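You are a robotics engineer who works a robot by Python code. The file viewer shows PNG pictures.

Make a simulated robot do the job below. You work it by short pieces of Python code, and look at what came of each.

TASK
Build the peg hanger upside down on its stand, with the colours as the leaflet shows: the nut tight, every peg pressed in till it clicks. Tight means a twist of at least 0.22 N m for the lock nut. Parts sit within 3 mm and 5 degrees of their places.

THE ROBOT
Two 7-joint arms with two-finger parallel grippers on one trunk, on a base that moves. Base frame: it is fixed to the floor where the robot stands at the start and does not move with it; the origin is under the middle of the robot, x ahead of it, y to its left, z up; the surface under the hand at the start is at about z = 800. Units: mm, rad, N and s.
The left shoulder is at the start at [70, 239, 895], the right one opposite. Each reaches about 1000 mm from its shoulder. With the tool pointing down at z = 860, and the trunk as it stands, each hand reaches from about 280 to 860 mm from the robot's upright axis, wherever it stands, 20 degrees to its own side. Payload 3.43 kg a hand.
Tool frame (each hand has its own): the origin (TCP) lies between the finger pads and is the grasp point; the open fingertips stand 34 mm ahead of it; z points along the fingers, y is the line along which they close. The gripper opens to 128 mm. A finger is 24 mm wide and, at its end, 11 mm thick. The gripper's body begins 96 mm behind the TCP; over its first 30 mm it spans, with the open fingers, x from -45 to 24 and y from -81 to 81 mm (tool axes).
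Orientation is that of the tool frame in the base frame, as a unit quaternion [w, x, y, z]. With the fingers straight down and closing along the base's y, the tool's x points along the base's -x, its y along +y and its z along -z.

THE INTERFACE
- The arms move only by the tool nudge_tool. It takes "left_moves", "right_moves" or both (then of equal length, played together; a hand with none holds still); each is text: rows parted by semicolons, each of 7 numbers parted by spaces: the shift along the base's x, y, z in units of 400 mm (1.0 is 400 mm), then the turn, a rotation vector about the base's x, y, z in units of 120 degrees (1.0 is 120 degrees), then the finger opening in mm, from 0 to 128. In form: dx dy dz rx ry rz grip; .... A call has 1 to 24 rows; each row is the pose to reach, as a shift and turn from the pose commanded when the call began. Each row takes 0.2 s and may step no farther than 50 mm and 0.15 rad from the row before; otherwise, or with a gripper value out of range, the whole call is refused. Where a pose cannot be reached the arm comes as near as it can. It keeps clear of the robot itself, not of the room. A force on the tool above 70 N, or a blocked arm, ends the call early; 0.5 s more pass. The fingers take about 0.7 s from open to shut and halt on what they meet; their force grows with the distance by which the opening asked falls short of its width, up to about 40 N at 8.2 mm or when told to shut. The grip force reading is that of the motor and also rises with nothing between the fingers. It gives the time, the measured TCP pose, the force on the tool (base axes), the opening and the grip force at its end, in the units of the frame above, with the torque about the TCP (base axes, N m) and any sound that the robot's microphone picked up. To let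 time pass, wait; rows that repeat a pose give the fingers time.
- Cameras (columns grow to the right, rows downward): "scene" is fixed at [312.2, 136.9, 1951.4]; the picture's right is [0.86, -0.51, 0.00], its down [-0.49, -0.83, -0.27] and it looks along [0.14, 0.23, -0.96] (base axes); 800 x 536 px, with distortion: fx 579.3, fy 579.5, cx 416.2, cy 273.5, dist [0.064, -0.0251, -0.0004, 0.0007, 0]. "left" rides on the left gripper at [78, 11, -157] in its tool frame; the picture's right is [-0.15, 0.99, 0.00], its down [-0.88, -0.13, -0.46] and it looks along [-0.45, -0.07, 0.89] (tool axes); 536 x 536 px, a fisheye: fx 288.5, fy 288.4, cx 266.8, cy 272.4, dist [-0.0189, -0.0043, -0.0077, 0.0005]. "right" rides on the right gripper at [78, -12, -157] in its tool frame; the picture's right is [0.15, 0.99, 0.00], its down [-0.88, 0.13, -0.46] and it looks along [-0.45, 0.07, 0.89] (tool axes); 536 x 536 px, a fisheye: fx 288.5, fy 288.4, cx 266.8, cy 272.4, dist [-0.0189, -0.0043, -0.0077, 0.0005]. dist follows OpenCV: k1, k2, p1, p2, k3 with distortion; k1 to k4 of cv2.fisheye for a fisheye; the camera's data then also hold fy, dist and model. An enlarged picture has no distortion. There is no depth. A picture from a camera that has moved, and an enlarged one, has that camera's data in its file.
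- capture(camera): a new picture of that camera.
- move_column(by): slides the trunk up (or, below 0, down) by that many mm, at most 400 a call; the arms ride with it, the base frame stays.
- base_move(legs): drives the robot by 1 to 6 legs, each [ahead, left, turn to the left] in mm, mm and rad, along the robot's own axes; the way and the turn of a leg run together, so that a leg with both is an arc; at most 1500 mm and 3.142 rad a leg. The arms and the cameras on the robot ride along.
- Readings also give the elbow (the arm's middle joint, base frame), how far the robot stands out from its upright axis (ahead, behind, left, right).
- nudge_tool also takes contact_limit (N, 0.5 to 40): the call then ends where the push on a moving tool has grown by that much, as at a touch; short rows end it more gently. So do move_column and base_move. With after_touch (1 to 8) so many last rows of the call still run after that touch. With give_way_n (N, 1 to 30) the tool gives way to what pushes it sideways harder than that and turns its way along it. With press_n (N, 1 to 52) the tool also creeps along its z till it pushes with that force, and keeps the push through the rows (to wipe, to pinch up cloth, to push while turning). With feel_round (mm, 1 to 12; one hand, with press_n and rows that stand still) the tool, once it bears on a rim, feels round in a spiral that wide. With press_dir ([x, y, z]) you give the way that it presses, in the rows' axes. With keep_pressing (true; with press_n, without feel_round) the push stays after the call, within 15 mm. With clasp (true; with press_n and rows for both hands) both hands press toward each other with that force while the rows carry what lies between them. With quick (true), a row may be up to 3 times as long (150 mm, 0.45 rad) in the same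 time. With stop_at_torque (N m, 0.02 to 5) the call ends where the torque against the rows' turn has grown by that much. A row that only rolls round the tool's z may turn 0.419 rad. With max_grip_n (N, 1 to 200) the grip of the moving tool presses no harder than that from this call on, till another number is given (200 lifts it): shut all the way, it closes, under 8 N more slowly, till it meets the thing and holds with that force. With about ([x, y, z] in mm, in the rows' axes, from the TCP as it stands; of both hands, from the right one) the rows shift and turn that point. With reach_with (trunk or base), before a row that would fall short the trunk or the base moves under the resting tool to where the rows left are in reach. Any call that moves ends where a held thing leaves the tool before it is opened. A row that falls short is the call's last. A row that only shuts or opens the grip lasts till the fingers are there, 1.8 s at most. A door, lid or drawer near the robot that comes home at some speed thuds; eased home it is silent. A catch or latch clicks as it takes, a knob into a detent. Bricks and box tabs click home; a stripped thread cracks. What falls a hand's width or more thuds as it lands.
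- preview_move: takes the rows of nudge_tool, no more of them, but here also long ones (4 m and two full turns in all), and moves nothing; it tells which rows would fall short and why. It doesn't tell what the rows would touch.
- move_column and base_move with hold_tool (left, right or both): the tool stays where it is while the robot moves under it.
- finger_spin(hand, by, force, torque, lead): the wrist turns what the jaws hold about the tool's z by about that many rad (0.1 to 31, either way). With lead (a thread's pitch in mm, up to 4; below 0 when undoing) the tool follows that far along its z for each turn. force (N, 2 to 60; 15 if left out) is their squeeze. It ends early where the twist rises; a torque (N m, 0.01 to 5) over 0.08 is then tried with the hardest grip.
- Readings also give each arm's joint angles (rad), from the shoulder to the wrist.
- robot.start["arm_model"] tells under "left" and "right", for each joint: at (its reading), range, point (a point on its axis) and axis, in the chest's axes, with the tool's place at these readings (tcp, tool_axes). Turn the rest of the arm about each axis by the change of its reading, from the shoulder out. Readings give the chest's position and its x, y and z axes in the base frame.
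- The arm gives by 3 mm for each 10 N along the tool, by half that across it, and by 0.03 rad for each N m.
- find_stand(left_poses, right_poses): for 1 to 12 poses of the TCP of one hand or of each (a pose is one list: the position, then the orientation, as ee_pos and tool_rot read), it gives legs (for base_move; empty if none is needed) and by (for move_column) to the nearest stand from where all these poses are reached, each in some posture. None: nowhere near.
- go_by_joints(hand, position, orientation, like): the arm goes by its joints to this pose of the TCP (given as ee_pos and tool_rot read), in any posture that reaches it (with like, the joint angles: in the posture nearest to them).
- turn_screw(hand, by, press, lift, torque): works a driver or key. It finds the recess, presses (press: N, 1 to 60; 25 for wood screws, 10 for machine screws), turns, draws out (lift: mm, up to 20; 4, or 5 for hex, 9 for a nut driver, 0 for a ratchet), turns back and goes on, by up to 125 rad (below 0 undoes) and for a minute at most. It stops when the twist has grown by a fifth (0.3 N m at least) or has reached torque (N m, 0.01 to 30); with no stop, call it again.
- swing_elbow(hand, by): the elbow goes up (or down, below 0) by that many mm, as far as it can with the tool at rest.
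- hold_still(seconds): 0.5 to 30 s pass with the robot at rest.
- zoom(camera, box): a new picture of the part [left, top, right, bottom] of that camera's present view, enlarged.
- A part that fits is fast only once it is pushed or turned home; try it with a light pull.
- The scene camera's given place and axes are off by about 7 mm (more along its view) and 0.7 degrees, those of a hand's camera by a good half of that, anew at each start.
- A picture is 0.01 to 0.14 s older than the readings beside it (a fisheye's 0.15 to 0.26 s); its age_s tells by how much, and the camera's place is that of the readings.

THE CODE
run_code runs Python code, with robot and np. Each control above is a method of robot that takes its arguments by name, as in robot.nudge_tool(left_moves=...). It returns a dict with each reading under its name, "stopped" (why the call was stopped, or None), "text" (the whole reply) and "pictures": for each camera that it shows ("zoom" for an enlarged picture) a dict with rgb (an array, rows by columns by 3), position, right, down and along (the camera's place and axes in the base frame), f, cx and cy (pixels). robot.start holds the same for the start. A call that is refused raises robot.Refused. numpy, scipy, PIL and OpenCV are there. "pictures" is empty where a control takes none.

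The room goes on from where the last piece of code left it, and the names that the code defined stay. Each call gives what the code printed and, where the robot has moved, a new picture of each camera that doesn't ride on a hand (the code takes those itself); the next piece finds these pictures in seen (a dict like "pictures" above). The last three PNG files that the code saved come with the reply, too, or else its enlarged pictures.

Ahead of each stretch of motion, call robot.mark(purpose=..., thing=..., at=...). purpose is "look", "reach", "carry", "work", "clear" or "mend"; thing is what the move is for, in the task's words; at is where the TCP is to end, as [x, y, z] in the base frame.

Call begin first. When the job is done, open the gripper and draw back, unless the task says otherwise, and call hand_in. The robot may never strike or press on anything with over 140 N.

Request:
begin()

```text
The code runs in /workdir/runs/start0.
t: 0.0
left_ee_pos: [361.5, 436.1, 1177.5]
left_tool_rot: [-0.001, 0.0, 1.0, 0.0]
left_force: [-0.5, 0.0, 0.2]
left_wrist_torque: [0.0, -0.03, 0.01]
left_opening: 127.9
left_finger_force: 0.0
left_joint angles: [0.089, 2.506, 0.387, 1.414, -0.604, 2.011, -2.909]
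left_elbow: [68.0, 481.8, 1248.6]
right_ee_pos: [355.0, 71.9, 1158.0]
right_tool_rot: [-0.001, 0.0, 1.0, 0.0]
right_force: [0.5, 0.8, -0.6]
right_wrist_torque: [0.02, -0.02, -0.02]
right_opening: 127.8
right_finger_force: 0.1
right_joint angles: [2.443, 0.04, -1.264, 1.293, -0.73, 2.009, -1.545]
right_elbow: [339.3, -225.4, 1226.9]
trunk travel left (down, up): [-375.0, 565.0]
robot x, y, heading: [0.8, 1.0, 0.002]
stands out: [429.0, 299.0, 567.0, 307.0]
chest position: [0.6, 1.6, 894.7]
chest axes: [[1.0, 0.0, -0.0024], [0.0, 1.0, -0.0016], [0.0024, 0.0016, 1.0]]
at 0 s; pictures: scene
```

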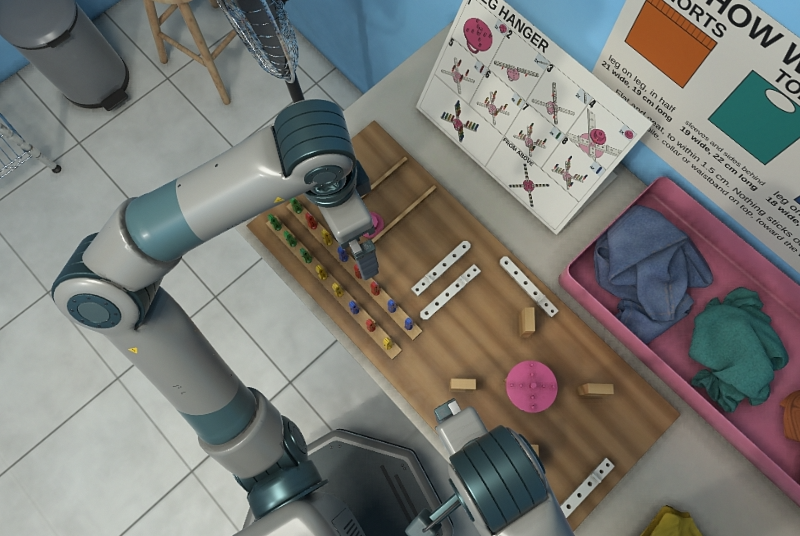

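```python
from PIL import Image
import numpy as np, cv2
def save(p,name):
    Image.fromarray(p['rgb']).save(name)
z=robot.zoom(camera='scene',box=[410,0,660,240]); print(z['text']); save(z['pictures']['zoom'],'leaf.png')
print({k:v for k,v in z['pictures']['zoom'].items() if k!='rgb'}, z['pictures']['zoom']['rgb'].shape)
for c in ['left','right']:
    r=robot.capture(camera=c); save(r['pictures'][c],c+'.png'); print({k:v for k,v in r['pictures'][c].items() if k!='rgb'})
print(robot.start.keys()); print(robot.start['arm_model'])
```

```text
2.27 times; it has an f, cx and cy of its own
{'position': array([ 312.2,  136.9, 1951.4]), 'right': array([ 0.8612, -0.5082,  0.    ]), 'down': array([-0.4894, -0.8293, -0.2695]), 'along': array([ 0.137 ,  0.2321, -0.963 ]), 'f': 1315.8, 'cx': 133.3, 'cy': 612.7, 'age_s': 0.07} (538, 800, 3)
{'position': array([ 283.9,  448.2, 1336.6]), 'right': array([ 1.446e-01,  9.895e-01, -2.000e-04]), 'down': array([ 0.8805, -0.1285,  0.4564]), 'along': array([ 0.4515, -0.0662, -0.8898]), 'f': 288.5, 'cx': 266.8, 'cy': 272.4, 'fy': 288.4, 'dist': array([-0.0189, -0.0043, -0.0077,  0.0005]), 'model': 'fisheye', 'age_s': 0.2}
{'position': array([ 277.6,   60.4, 1315.5]), 'right': array([-0.1468,  0.9891, -0.0021]), 'down': array([0.881 , 0.1318, 0.4545]), 'along': array([ 0.4498,  0.0649, -0.8908]), 'f': 288.5, 'cx': 266.8, 'cy': 272.4, 'fy': 288.4, 'dist': array([-0.0189, -0.0043, -0.0077,  0.0005]), 'model': 'fisheye', 'age_s': 0.16}
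dict_keys(['stopped', 'text', 't', 'left_ee_pos', 'left_tool_rot', 'left_force', 'left_wrist_torque', 'left_opening', 'left_finger_force', 'left_joint angles', 'left_elbow', 'right_ee_pos', 'right_tool_rot', 'right_force', 'right_wrist_torque', 'right_opening', 'right_finger_force', 'right_joint angles', 'right_elbow', 'trunk travel left (down, up)', 'robot x, y, heading', 'stands out', 'chest position', 'chest axes', 'pictures', 'arm_model'])
{'left': {'at': [0.08919, 2.50664, 0.38816, 1.41459, -0.60441, 2.01079, -2.90877], 'range': [[-1.15192, 2.96706], [-0.40143, 2.56563], [-2.56563, 2.56563], [0.03491, 2.51327], [-2.86234, 2.86234], [-2.00713, 2.00713], [-3.00197, 3.00197]], 'point': [[67.9, 161.8, 0.8], [67.9, 238.0, 0.9], [58.4, 314.0, 104.1], [65.7, 481.5, 354.8], [153.4, 479.6, 425.3], [354.6, 431.7, 523.5], [354.8, 431.8, 468.5]], 'axis': [[0.0, -1.0, -0.0016], [0.9958, -0.0001, 0.0914], [0.0736, -0.5918, -0.8027], [0.4271, 0.746, -0.5109], [-0.8787, 0.2094, -0.4289], [0.2304, 0.9731, 0.003], [-0.0039, -0.0022, 1.0]], 'slides': [False, False, False, False, False, False, False], 'tcp': [355.5, 432.2, 287.5], 'tool_axes': [[-1.0, -0.0002, -0.0039], [-0.0002, 1.0, 0.0022], [0.0039, 0.0022, -1.0]]}, 'right': {'at': [2.44416, 0.03962, -1.26275, 1.29329, -0.73007, 2.00905, -1.54462], 'range': [[-1.15192, 2.96706], [-0.40143, 2.56563], [-2.56563, 2.56563], [0.03491, 2.51327], [-2.86234, 2.86234], [-2.00713, 2.00713], [-3.00197, 3.00197]], 'point': [[67.9, -164.8, 0.2], [67.9, -240.9, 0.1], [150.1, -246.2, 98.7], [335.2, -227.4, 336.2], [354.4, -139.8, 404.2], [348.6, 67.2, 501.8], [348.8, 67.3, 446.8]], 'axis': [[0.0, -1.0, -0.0016], [0.7681, 0.0011, -0.6404], [0.6399, -0.0409, 0.7674], [-0.7396, -0.3039, 0.6005], [-0.0254, 0.9042, 0.4263], [-0.9996, -0.0263, -0.0038],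 [0.0037, 0.0023, -1.0]], 'slides': [False, False, False, False, False, False, False], 'tcp': [349.5, 67.8, 265.8], 'tool_axes': [[-1.0, 0.0, -0.0037], [0.0, 1.0, 0.0023], [0.0037, 0.0023, -1.0]]}}
at 0 s; pictures: leaf.png, left.png, right.png
```

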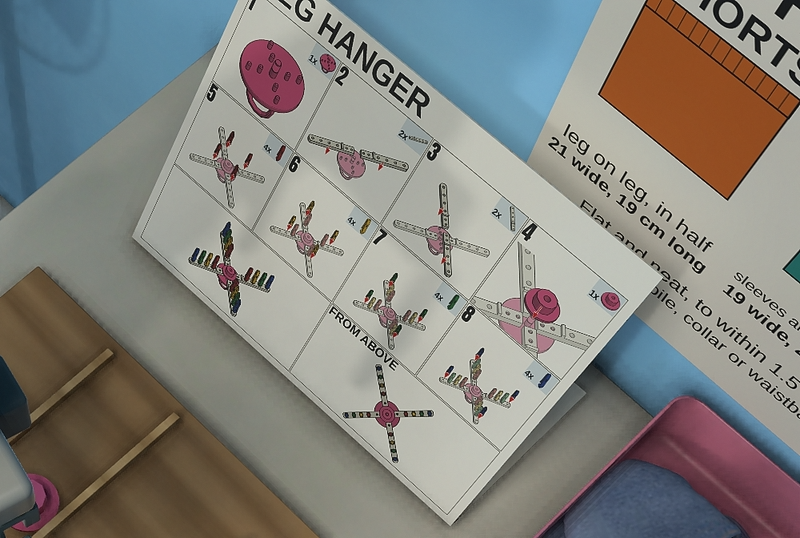

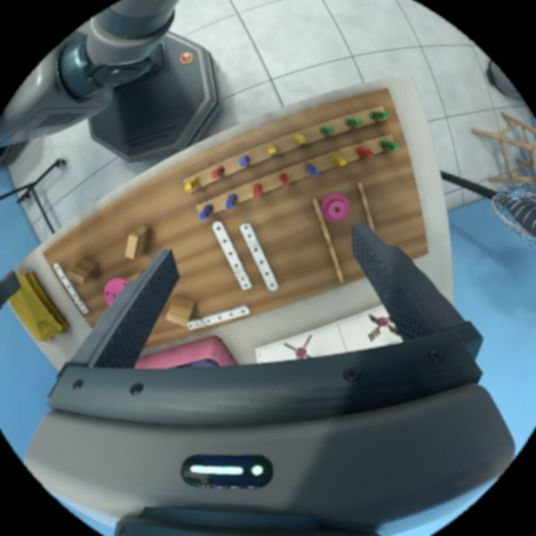

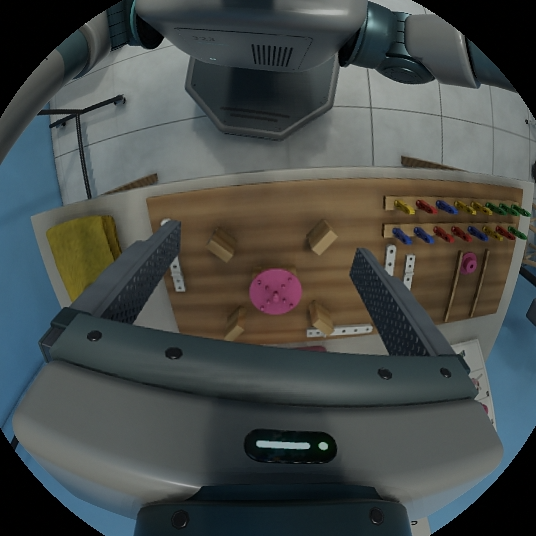

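```python
def zs(cam,box,name):
    z=robot.zoom(camera=cam,box=box); p=z['pictures']['zoom']; save(p,name); return p
p1=zs('scene',[430,10,560,97],'a.png')
p2=zs('scene',[520,70,650,157],'b.png')
p3=zs('scene',[420,60,550,147],'c.png')
```

```text
at 0 s; pictures: a.png, b.png, c.png
```

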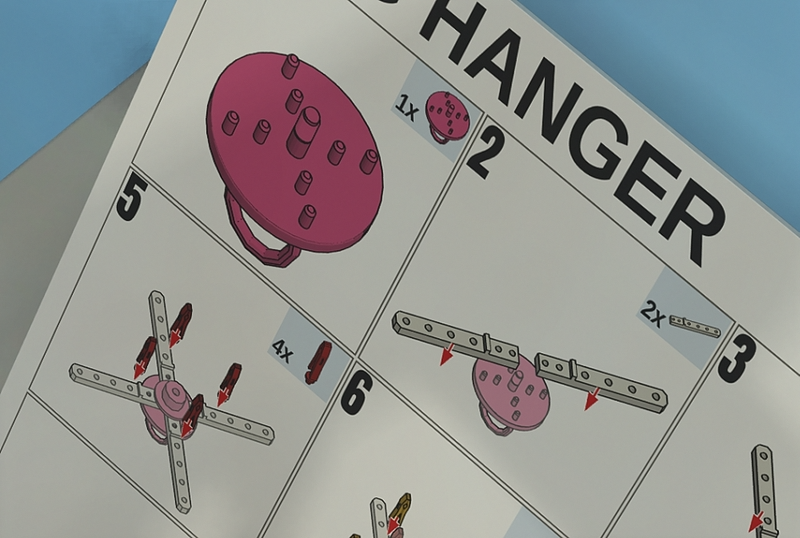

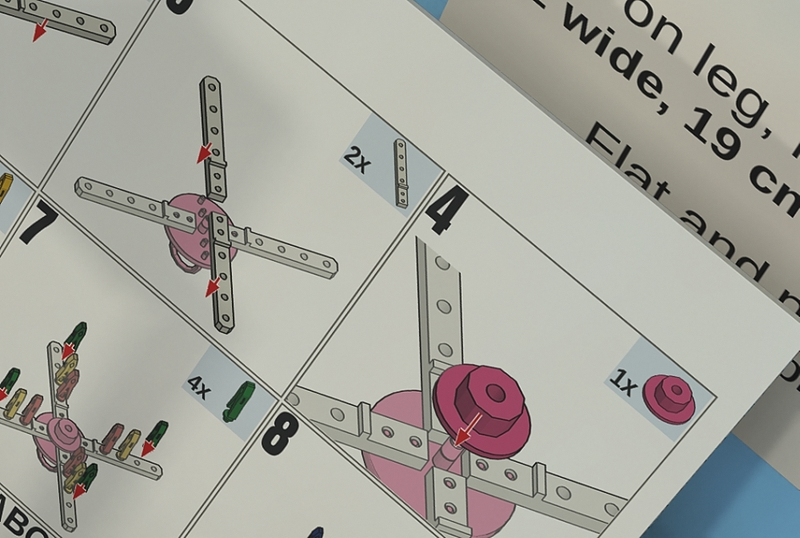

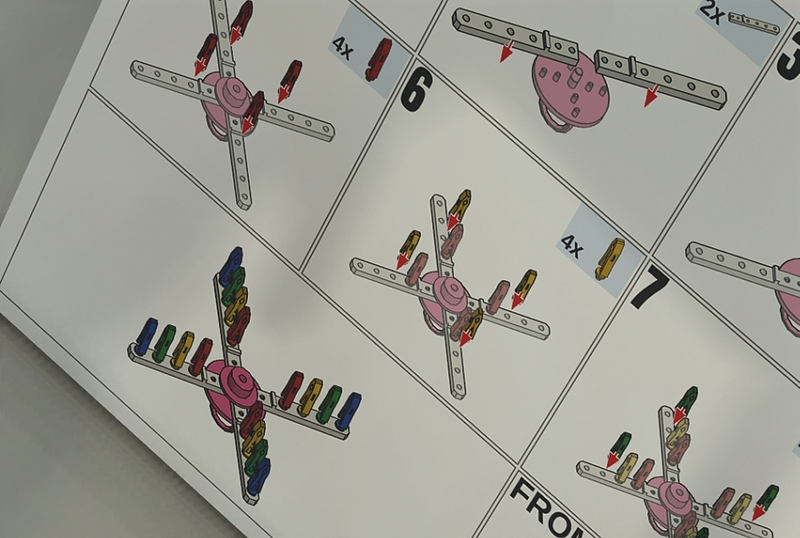

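```python
p1=zs('scene',[490,140,620,227],'a.png')
p2=zs('scene',[440,310,630,437],'b.png')
p3=zs('scene',[250,180,520,370],'c.png')
```

```text
at 0 s; pictures: a.png, b.png, c.png
```

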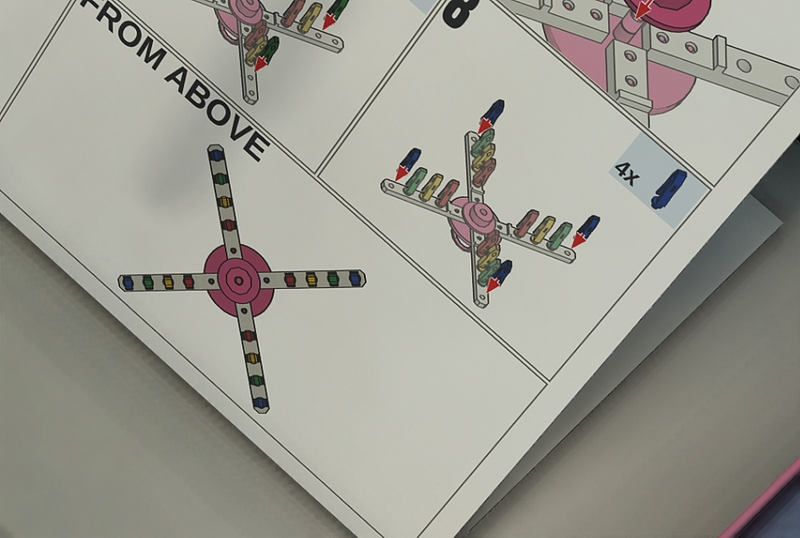

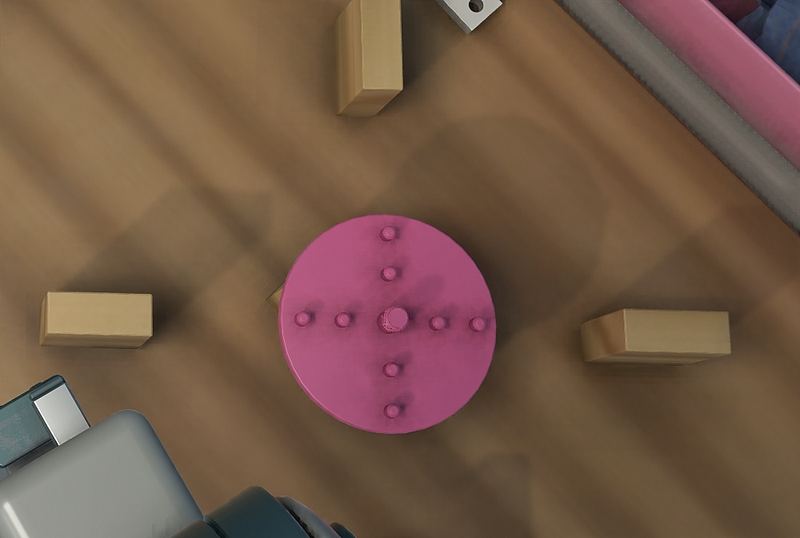

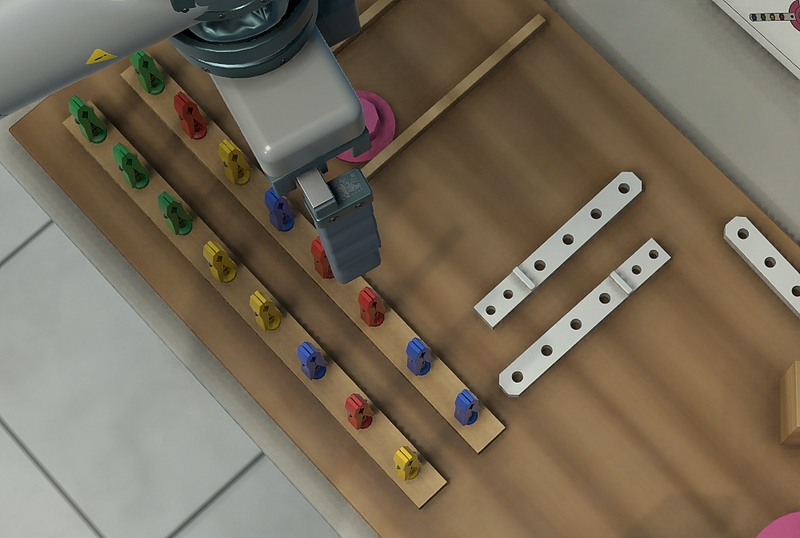

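```python
pa=zs('scene',[395,230,525,330],'a.png')
pb=zs('scene',[310,270,440,370],'b.png')
pc=zs('scene',[530,440,660,535],'c.png')
```

```text
at 0 s; pictures: a.png, b.png, c.png
```

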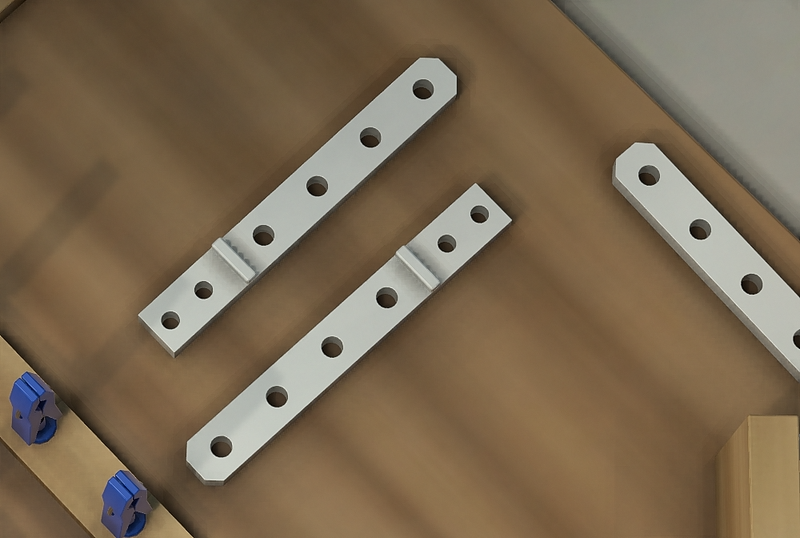

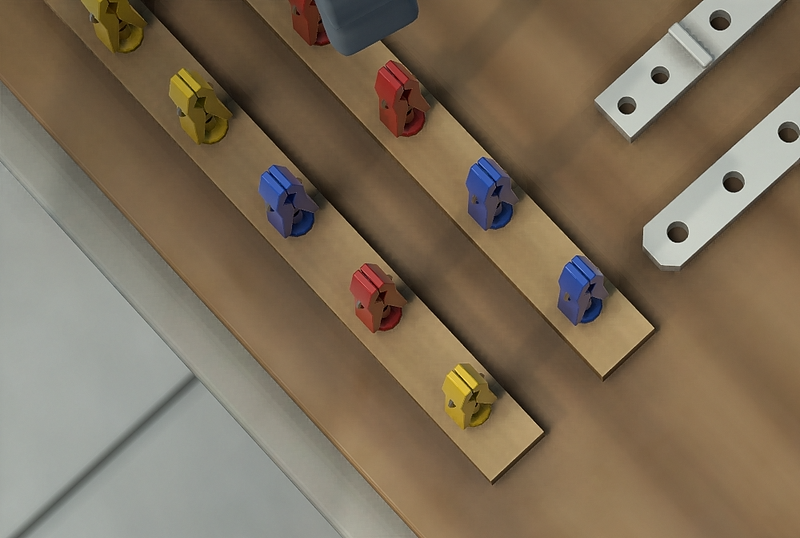

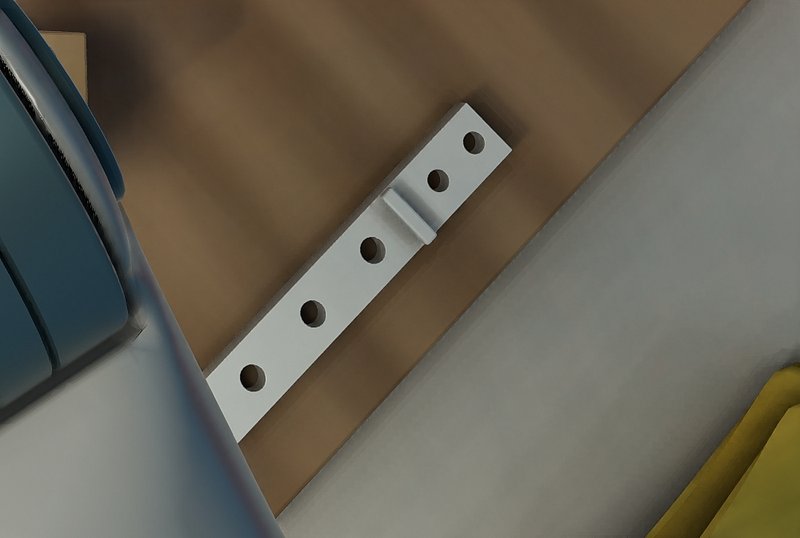

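```python
ra=zs('right',[190,200,360,360],'a.png')
rb=zs('right',[370,170,536,340],'b.png')
la=zs('left',[290,160,400,290],'c.png')
for p in (ra,rb,la): print({k:v for k,v in p.items() if k!='rgb'}, p['rgb'].shape)
```

```text
{'position': array([ 277.6,   60.4, 1315.5]), 'right': array([-0.1468,  0.9891, -0.0021]), 'down': array([0.881 , 0.1318, 0.4545]), 'along': array([ 0.4498,  0.0649, -0.8908]), 'f': 850.3, 'cx': 240.3, 'cy': 242.4, 'age_s': 0.16} (536, 536, 3)
{'position': array([ 277.6,   60.4, 1315.5]), 'right': array([-0.1468,  0.9891, -0.0021]), 'down': array([0.881 , 0.1318, 0.4545]), 'along': array([ 0.4498,  0.0649, -0.8908]), 'f': 449.3, 'cx': -168.9, 'cy': 318.2, 'age_s': 0.16} (536, 536, 3)
{'position': array([ 283.9,  448.2, 1336.6]), 'right': array([ 1.446e-01,  9.895e-01, -2.000e-04]), 'down': array([ 0.8805, -0.1285,  0.4564]), 'along': array([ 0.4515, -0.0662, -0.8898]), 'f': 1038.3, 'cx': -50.8, 'cy': 467.2, 'age_s': 0.2} (536, 536, 3)
at 0 s; pictures: a.png, b.png, c.png
```

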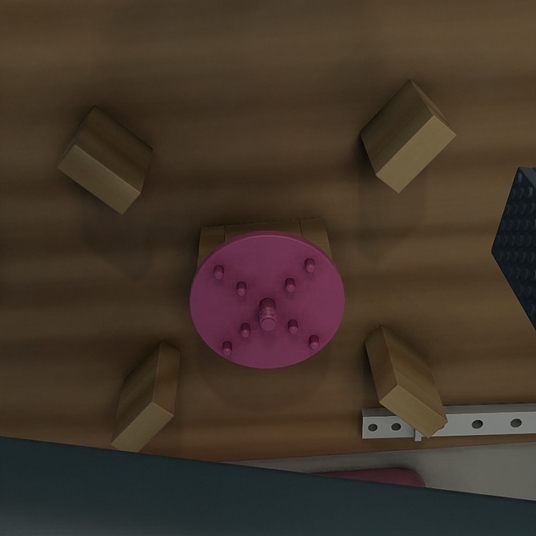

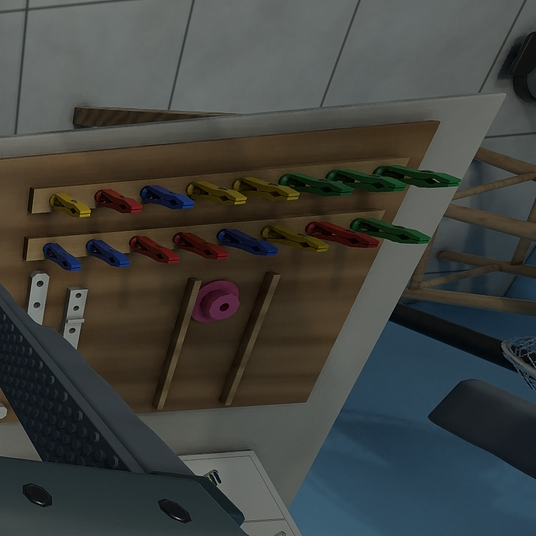

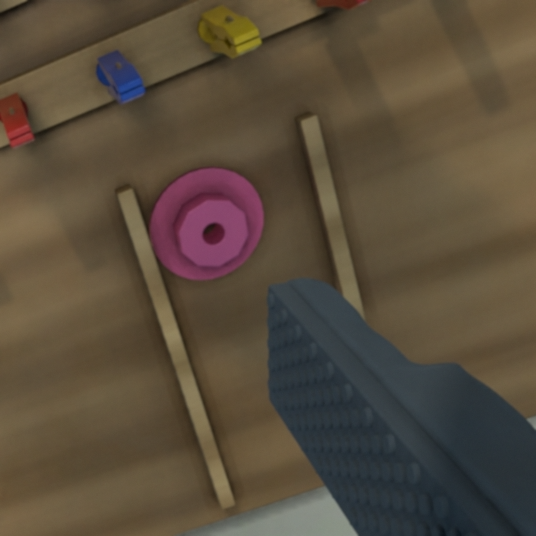

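```python
from scipy.spatial.transform import Rotation as Rot
from scipy.optimize import least_squares
np.set_printoptions(precision=2,suppress=True,linewidth=160)
def camR(p): return np.array([p['right'],p['down'],p['along']],float).T
def ray(p,u,v):
    if 'dist' in p and p.get('dist') is not None:
        K=np.array([[p['f'],0,p['cx']],[0,p.get('fy',p['f']),p['cy']],[0,0,1.]])
        pt=np.array([[[u,v]]],float)
        if p.get('model')=='fisheye': x=cv2.fisheye.undistortPoints(pt,K,np.array(p['dist'],float))[0,0]
        else: x=cv2.undistortPoints(pt,K,np.array(p['dist'],float))[0,0]
    else: x=[(u-p['cx'])/p['f'],(v-p['cy'])/p['f']]
    d=camR(p)@np.array([x[0],x[1],1.]); return np.array(p['position'],float),d/np.linalg.norm(d)
def proj(p,X):
    X=np.atleast_2d(np.array(X,float)); c=(X-p['position'])@camR(p)
    if 'dist' in p and p.get('dist') is not None:
        K=np.array([[p['f'],0,p['cx']],[0,p.get('fy',p['f']),p['cy']],[0,0,1.]])
        if p.get('model')=='fisheye': return cv2.fisheye.projectPoints(c[None],np.zeros(3),np.zeros(3),K,np.array(p['dist'],float))[0][0]
        return cv2.projectPoints(c,np.zeros(3),np.zeros(3),K,np.array(p['dist'],float))[0][:,0]
    return np.c_[c[:,0]/c[:,2]*p['f']+p['cx'],c[:,1]/c[:,2]*p['f']+p['cy']]
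def onz(p,u,v,z):
    o,d=ray(p,u,v); return o+d*(z-o[2])/d[2]
def tri(*obs):
    A=np.zeros((3,3));b=np.zeros(3);rs=[ray(*o) for o in obs]
    for o,d in rs:
        M=np.eye(3)-np.outer(d,d);A+=M;b+=M@o
    X=np.linalg.solve(A,b); return X,[round(float(np.linalg.norm(np.cross(X-o,d))),1) for o,d in rs]
hubS=p2
for nm,a,b in [('stud',(396,319),(268,323)),]:
    print(nm,tri((hubS,*a),(ra,*b)))
for u,v in [(171,320),(203,290),(263,235),(317,186),(370,137),(423,89),(479,214),(447,243),(386,297),(332,346),(277,396),(221,446),(649,175),(700,229),(751,284)]:
    print(onz(pa,u,v,810))
for u,v in [(473,142),(438,180),(372,250),(313,313),(253,377)]: print(onz(pc,u,v,810))
print(onz(la,213,233,830))
for u,v in [(389,233),(389,273),(391,370),(393,411),(303,318),(343,320),(438,323),(479,324),(396,319)]: print(onz(hubS,u,v,870))
```

```text
stud (array([533.76, 109.83, 907.11]), [3.7, 3.7])
[459.37 381.7  810.  ]
[475.75 385.61 810.  ]
[506.45 392.59 810.  ]
[534.24 398.76 810.  ]
[561.94 405.18 810.  ]
[589.67 411.32 810.  ]
[581.62 357.88 810.  ]
[565.05 354.35 810.  ]
[533.97 348.09 810.  ]
[506.45 342.2  810.  ]
[478.66 336.22 810.  ]
[450.79 330.49 810.  ]
[645.85 337.99 810.  ]
[650.89 310.11 810.  ]
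[655.67 282.17 810.  ]
[592.81 -84.65 810.  ]
[576.08 -88.48 810.  ]
[545.07 -95.23 810.  ]
[ 517.56 -101.31  810.  ]
[ 489.87 -107.42  810.  ]
[431.69 557.49 830.  ]
[561.   137.72 870.  ]
[551.41 123.29 870.  ]
[529.23  88.37 870.  ]
[520.42  73.57 870.  ]
[508.66 126.12 870.  ]
[523.1  116.61 870.  ]
[557.79  94.65 870.  ]
[572.83  85.28 870.  ]
[543.09 105.31 870.  ]
at 0 s; pictures: none, as the robot has not moved
```

```python
def zoom_at(cam,X,half,name=None,base=None):
    if base is None: base=robot.capture(camera=cam)['pictures'][cam]
    u,v=proj(base,X)[0]
    H,W=base['rgb'].shape[:2]
    hw=half*W/H
    u=min(max(u,hw),W-hw); v=min(max(v,half),H-half)
    p=robot.zoom(camera=cam,box=[int(round(u-hw)),int(round(v-half)),int(round(u+hw)),int(round(v+half))])['pictures']['zoom']
    if name: save(p,name)
    return p
S0=robot.capture(camera='scene')['pictures']['scene']; L0=robot.capture(camera='left')['pictures']['left']; R0=robot.capture(camera='right')['pictures']['right']
hS=zoom_at('scene',[540,105,880],45,'a.png',S0)
hR=zoom_at('right',[535,110,880],45,'b.png',R0)
hL=zoom_at('left',[535,110,860],55,'c.png',L0)
for p in (hS,hR,hL): print(p['f'],p['cx'],p['cy'],p['rgb'].shape)
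```

```text
3462.0 -296.1 -399.7 (538, 800, 3)
1673.5 224.1 149.4 (536, 536, 3)
996.3 838.8 168.3 (536, 536, 3)
at 0 s; pictures: a.png, b.png, c.png
```

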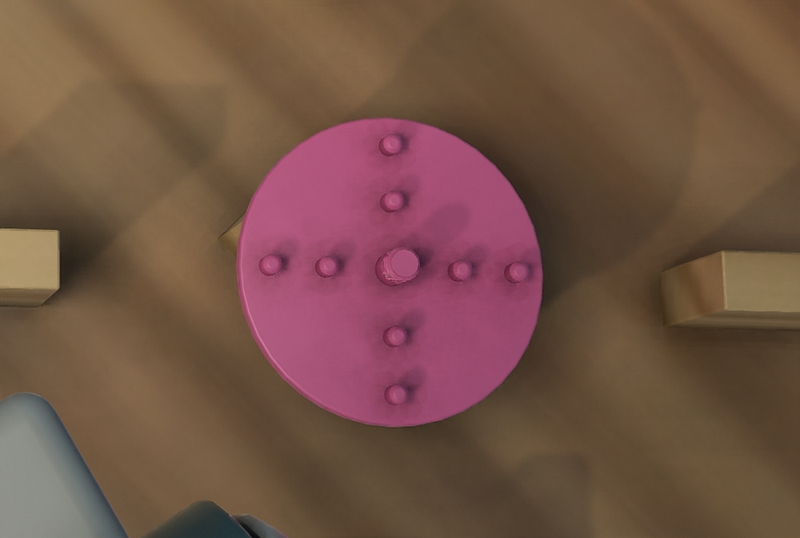

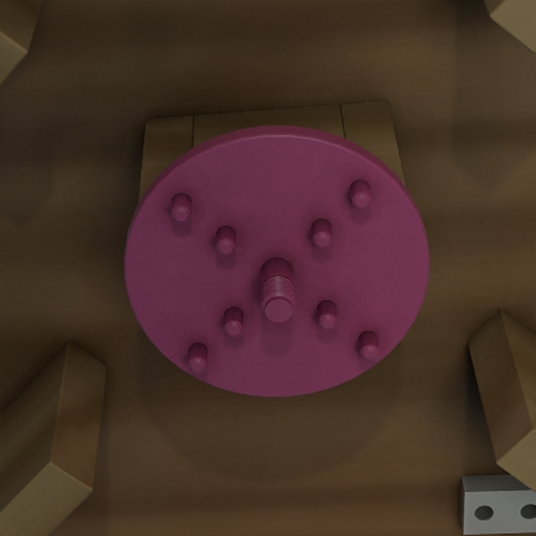

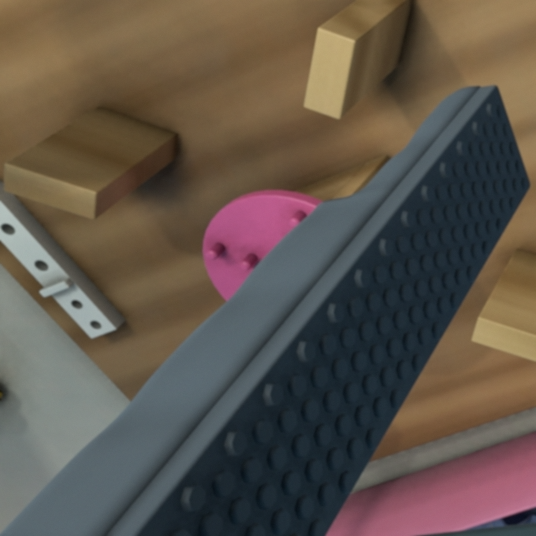

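```python
def zbig(cam,box,name,crop=None,s=2):
    p=robot.zoom(camera=cam,box=box)['pictures']['zoom']
    im=Image.fromarray(p['rgb'])
    if crop: im=im.crop(crop)
    im=im.resize((im.width*s,im.height*s),Image.LANCZOS); im.save(name); return p
_=zbig('scene',[500,162,560,208],'a.png',s=1)
_=zbig('scene',[430,95,490,145],'b.png',s=1)
_=zbig('scene',[360,300,420,350],'c.png',s=1)
```

```text
at 0 s; pictures: a.png, b.png, c.png
```

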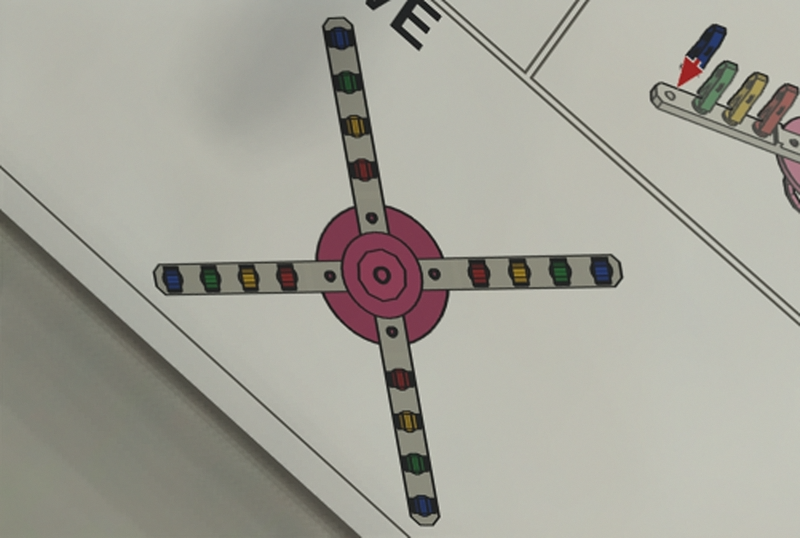

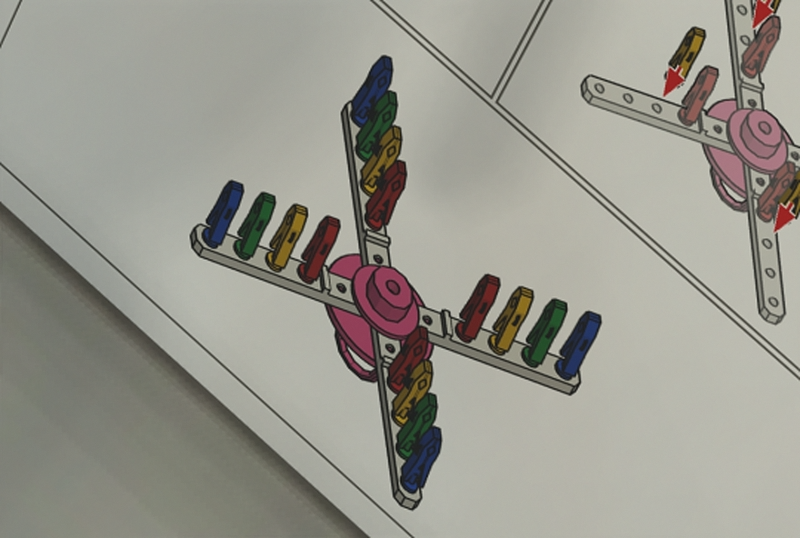

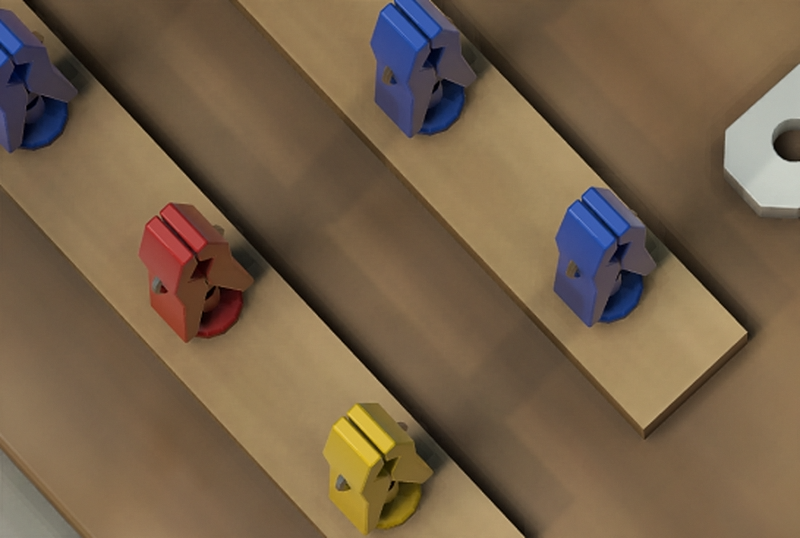

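```python
_=zbig('right',[385,190,445,250],'a.png',s=2)
_=zbig('right',[445,240,495,290],'b.png',s=2)
_=zbig('left',[180,150,260,230],'c.png',s=2)
```

```text
at 0 s; pictures: a.png, b.png, c.png
```

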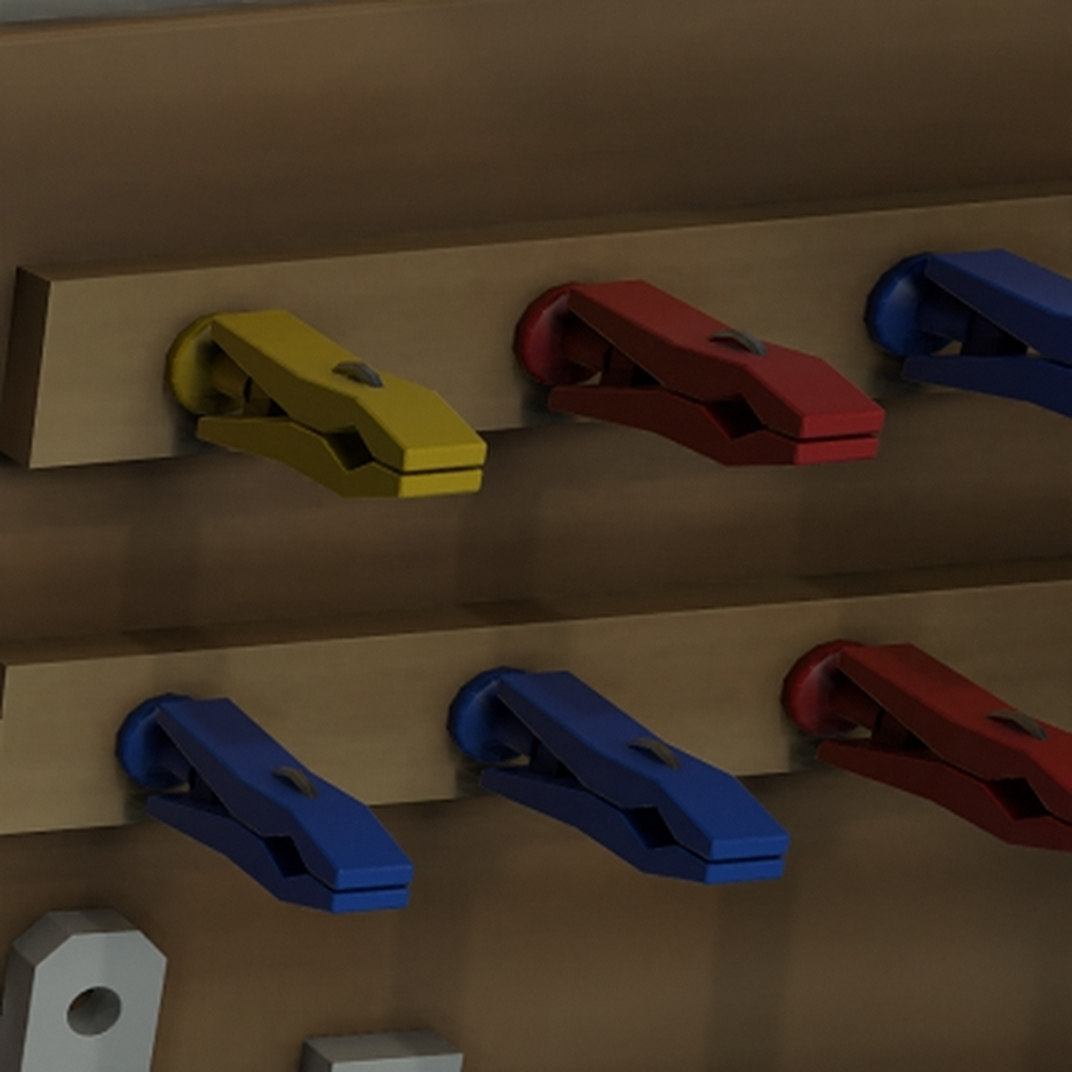

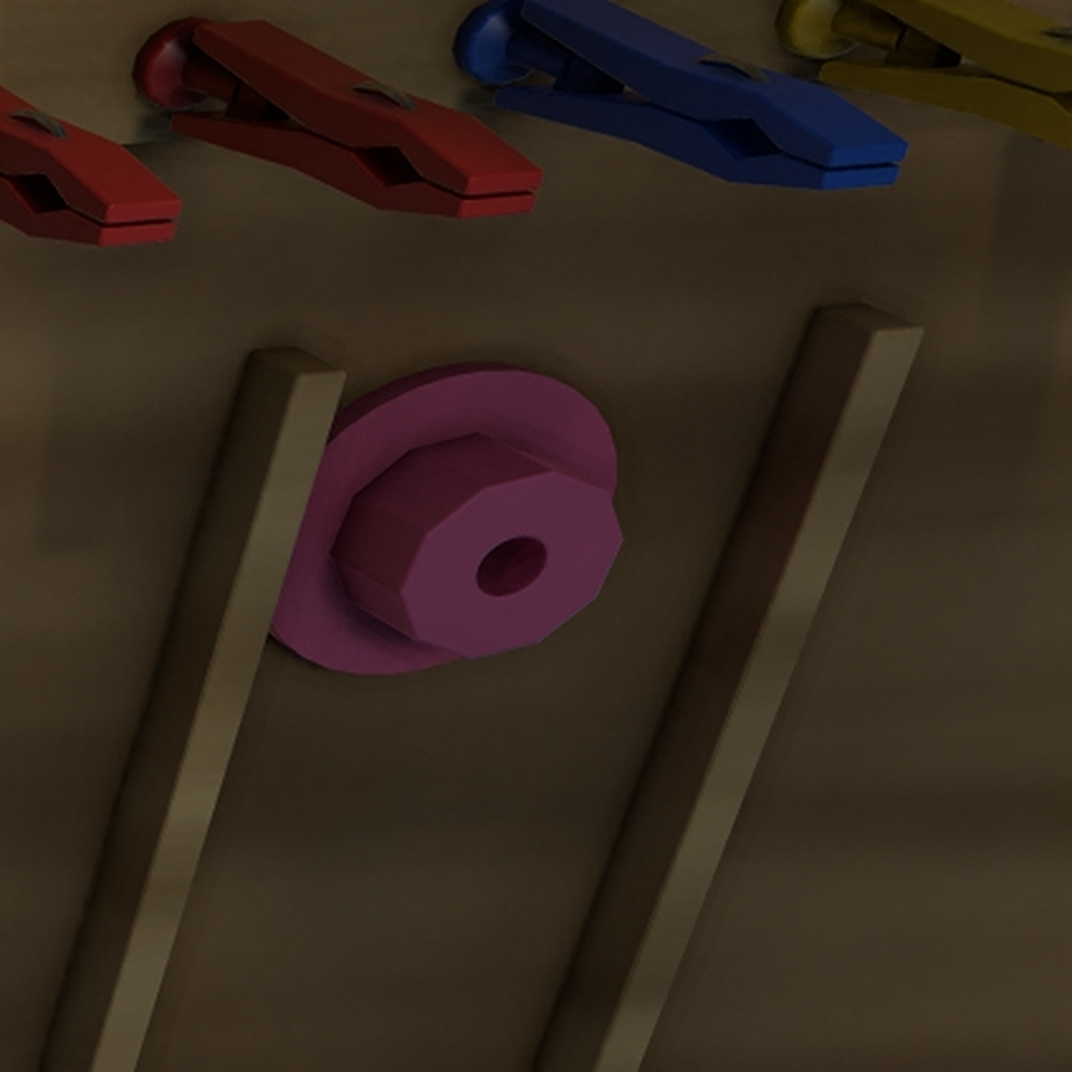

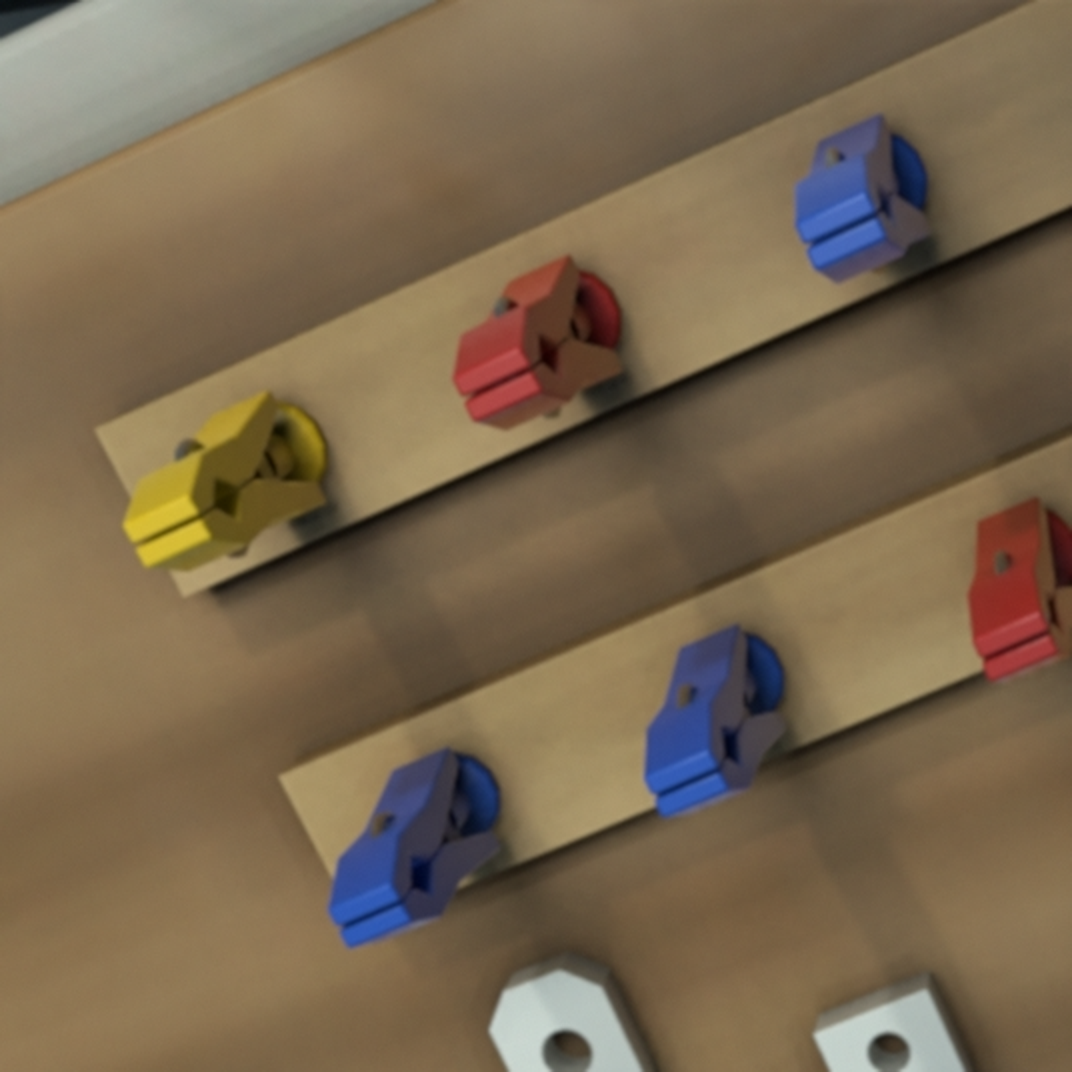

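```python
from scipy.ndimage import map_coordinates, gaussian_filter
def ortho(p,c,z,half,s=6,ang=0):
    # view from above: image right = direction ang, image up = ang+90
    hx,hy=(half,half) if np.isscalar(half) else half
    xs=np.arange(-hx*s,hx*s+1)/s; ys=-np.arange(-hy*s,hy*s+1)/s
    A,B=np.meshgrid(xs,ys); ca,sa=np.cos(ang),np.sin(ang)
    X=np.c_[(c[0]+A*ca-B*sa).ravel(),(c[1]+A*sa+B*ca).ravel(),np.full(A.size,z)]
    uv=proj(p,X).astype(np.float32)
    return cv2.remap(p['rgb'],uv[:,0].reshape(A.shape),uv[:,1].reshape(A.shape),cv2.INTER_CUBIC)
def samp(p,X,img=None):
    uv=proj(p,X); g=img if img is not None else p['rgb'].astype(float).mean(2)
    return map_coordinates(g,[uv[:,1],uv[:,0]],order=1,mode='nearest')
def fit_hole(p,c,z,r0,search=0,sign=1,img=None,w=1.2):
    g=img if img is not None else gaussian_filter(p['rgb'].astype(float).mean(2),0.6)
    th=np.linspace(0,2*np.pi,48,endpoint=False); U=np.c_[np.cos(th),np.sin(th)]
    c=np.array(c[:2],float)
    if search:
        d=np.arange(-search,search+.01,0.5); G=np.array([(a,b) for a in d for b in d])+c
        def ring(r): 
            P=(G[:,None]+U[None]*r).reshape(-1,2); return samp(p,np.c_[P,np.full(len(P),z)],g).reshape(len(G),-1)
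        sc=sign*(ring(r0+0.9)-ring(r0-0.9)); sc=np.sign(sc)*np.sqrt(abs(sc)); c=G[np.argmax(sc.mean(1))]
    r=r0
    for it in range(3):
        rs=np.arange(-w,w+.001,0.05)+r
        P=(c+U[:,None]*rs[None,:,None]).reshape(-1,2)
        V=samp(p,np.c_[P,np.full(len(P),z)],g).reshape(len(U),-1)
        D=sign*np.gradient(gaussian_filter(V,(0,2)),axis=1)
        W=np.clip(D-0.5*D.max(1,keepdims=True),0,None)+1e-9; re=(W*rs).sum(1)/W.sum(1)
        E=c+U*re[:,None]
        f=least_squares(lambda q:np.linalg.norm(E-q[:2],axis=1)-q[2],[*c,r],loss='soft_l1',f_scale=0.1)
        c=f.x[:2];r=f.x[2]
    return np.r_[c,z],r,np.sqrt(np.mean(f.fun**2))
HS=np.array([0,17,48.3,76.8,105.3,133.8])
arms0={'A1':((459.4,381.7),(589.7,411.3)),'A2':((581.6,357.9),(450.8,330.5)),'A3':((669,206),(645.9,338)),'A4':((592.8,-84.7),(462,-113.5))}
def arm_guess(n):
    a,b=map(np.array,arms0[n]); d=(b-a)/np.linalg.norm(b-a); return a+HS[:,None]*d
views={}
tiles=[]
for cam,base,half in [('scene',S0,45),('left',L0,48),('right',R0,48)]:
    row=[]
    for n in arms0:
        g=arm_guess(n); c=(g[0]+g[-1])/2; d=g[-1]-g[0]
        p=zoom_at(cam,[*c,810],half,None,base); p['cam']=cam; views[(cam,n)]=p
        row.append(ortho(p,c,810,(100,35),2,np.arctan2(d[1],d[0])))
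    tiles.append(np.vstack(row))
Image.fromarray(np.hstack(tiles)).save('a.png')
```

```text
at 0 s; pictures: a.png
```

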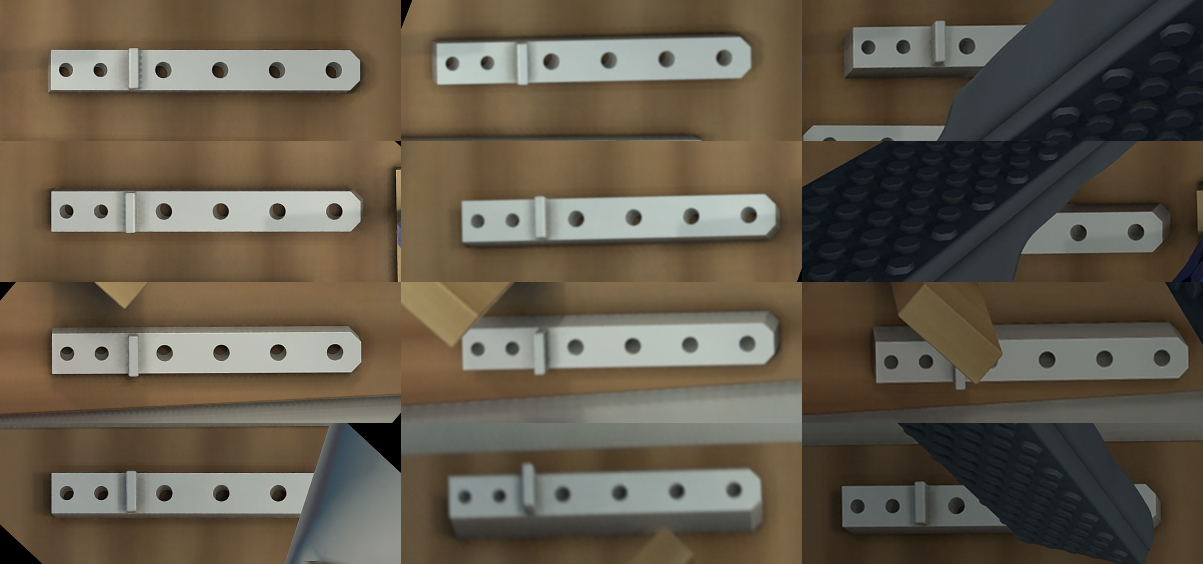

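```python
OBS=[]  # (picture, point id, uv, sigma px)
man={('left','A1'):{0:(452,63),1:(488,62),2:(551,61),3:(609,60),4:(667,59),5:(724,58)},
('left','A2'):{0:(477,221),1:(512,220),2:(576,218),3:(634,217),4:(691,216),5:(749,215)},
('left','A3'):{0:(477,349),1:(512,348),2:(575,347),3:(633,346),4:(690,344),5:(747,343)},
('left','A4'):{0:(464,497),1:(499,496),2:(562,494),3:(620,493),4:(677,491),5:(734,490)},
('right','A1'):{0:(868,47),1:(903,46),2:(967,46)},('right','A2'):{4:(1078,233),5:(1136,232)},
('right','A3'):{0:(891,362),1:(926,361),3:(1047,359),4:(1104,358),5:(1162,357)},('right','A4'):{0:(858,506),1:(893,506),2:(957,506)}}
for (cam,n),p in views.items():
    g=arm_guess(n); c=(g[0]+g[-1])/2; d=g[-1]-g[0]; d/=np.linalg.norm(d); e=np.array([-d[1],d[0]])
    if cam=='scene': G={i:g[i] for i in range(6) if not(n=='A4' and i==5)}
    else: G={i:c+d*((u%401)-200)/2-e*((v%141)-70)/2 for i,(u,v) in man[(cam,n)].items()}
    out=[]
    for i,x in G.items():
        X,r,rms=fit_hole(p,x,810,3.5 if i<2 else 4.1,search=2)
        OBS.append((p,f'{n}_{i}',proj(p,X)[0],0.6)); out.append((i,round(r,2),round(rms,2)))
    print(cam,n,out)
hS['cam']='scene';hR['cam']='right';hL['cam']='left'
OBS+= [(hS,'stud',np.array([404.3,262.8]),1),(hR,'stud',np.array([278.8,308.5]),1)]
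def crop(p,box,name,s=3):
    im=Image.fromarray(p['rgb']).crop(box); im.resize((im.width*s,im.height*s),Image.LANCZOS).save(name)
crop(hS,(230,110,550,430),'a.png'); crop(hR,(115,100,435,420),'b.png')
```

```text
scene A1 [(0, np.float64(3.5), np.float64(0.04)), (1, np.float64(3.48), np.float64(0.03)), (2, np.float64(4.09), np.float64(0.03)), (3, np.float64(4.07), np.float64(0.03)), (4, np.float64(4.09), np.float64(0.03)), (5, np.float64(4.09), np.float64(0.03))]
scene A2 [(0, np.float64(3.5), np.float64(0.04)), (1, np.float64(3.49), np.float64(0.03)), (2, np.float64(4.09), np.float64(0.02)), (3, np.float64(4.08), np.float64(0.03)), (4, np.float64(4.08), np.float64(0.03)), (5, np.float64(4.1), np.float64(0.03))]
scene A3 [(0, np.float64(3.5), np.float64(0.02)), (1, np.float64(3.49), np.float64(0.02)), (2, np.float64(4.1), np.float64(0.02)), (3, np.float64(4.07), np.float64(0.02)), (4, np.float64(4.1), np.float64(0.02)), (5, np.float64(4.1), np.float64(0.03))]
scene A4 [(0, np.float64(3.51), np.float64(0.02)), (1, np.float64(3.5), np.float64(0.02)), (2, np.float64(4.1), np.float64(0.03)), (3, np.float64(4.11), np.float64(0.03)), (4, np.float64(4.1), np.float64(0.03))]
left A1 [(0, np.float64(3.41), np.float64(0.04)), (1, np.float64(3.4), np.float64(0.04)), (2, np.float64(4.01), np.float64(0.03)), (3, np.float64(4.01), np.float64(0.05)), (4, np.float64(4.0), np.float64(0.04)), (5, np.float64(3.99), np.float64(0.05))]
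left A2 [(0, np.float64(3.37), np.float64(0.04)), (1, np.float64(3.38), np.float64(0.05)), (2, np.float64(3.99), np.float64(0.05)), (3, np.float64(4.0), np.float64(0.03)), (4, np.float64(3.99), np.float64(0.04)), (5, np.float64(4.02), np.float64(0.03))]
left A3 [(0, np.float64(3.32), np.float64(0.03)), (1, np.float64(3.33), np.float64(0.02)), (2, np.float64(3.92), np.float64(0.06)), (3, np.float64(3.94), np.float64(0.05)), (4, np.float64(3.95), np.float64(0.04)), (5, np.float64(3.95), np.float64(0.05))]
left A4 [(0, np.float64(3.05), np.float64(0.04)), (1, np.float64(3.0), np.float64(0.04)), (2, np.float64(3.67), np.float64(0.03)), (3, np.float64(3.67), np.float64(0.05)), (4, np.float64(3.71), np.float64(0.05)), (5, np.float64(3.69), np.float64(0.04))]
right A1 [(0, np.float64(3.5), np.float64(0.03)), (1, np.float64(3.51), np.float64(0.04)), (2, np.float64(4.12), np.float64(0.04))]
right A2 [(4, np.float64(4.13), np.float64(0.03)), (5, np.float64(4.12), np.float64(0.03))]
right A3 [(0, np.float64(3.52), np.float64(0.03)), (1, np.float64(3.53), np.float64(0.04)), (3, np.float64(4.14), np.float64(0.04)), (4, np.float64(4.13), np.float64(0.04)), (5, np.float64(4.13), np.float64(0.05))]
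right A4 [(0, np.float64(3.54), np.float64(0.04)), (1, np.float64(3.55), np.float64(0.03)), (2, np.float64(4.15), np.float64(0.05))]
at 0 s; pictures: a.png, b.png
```

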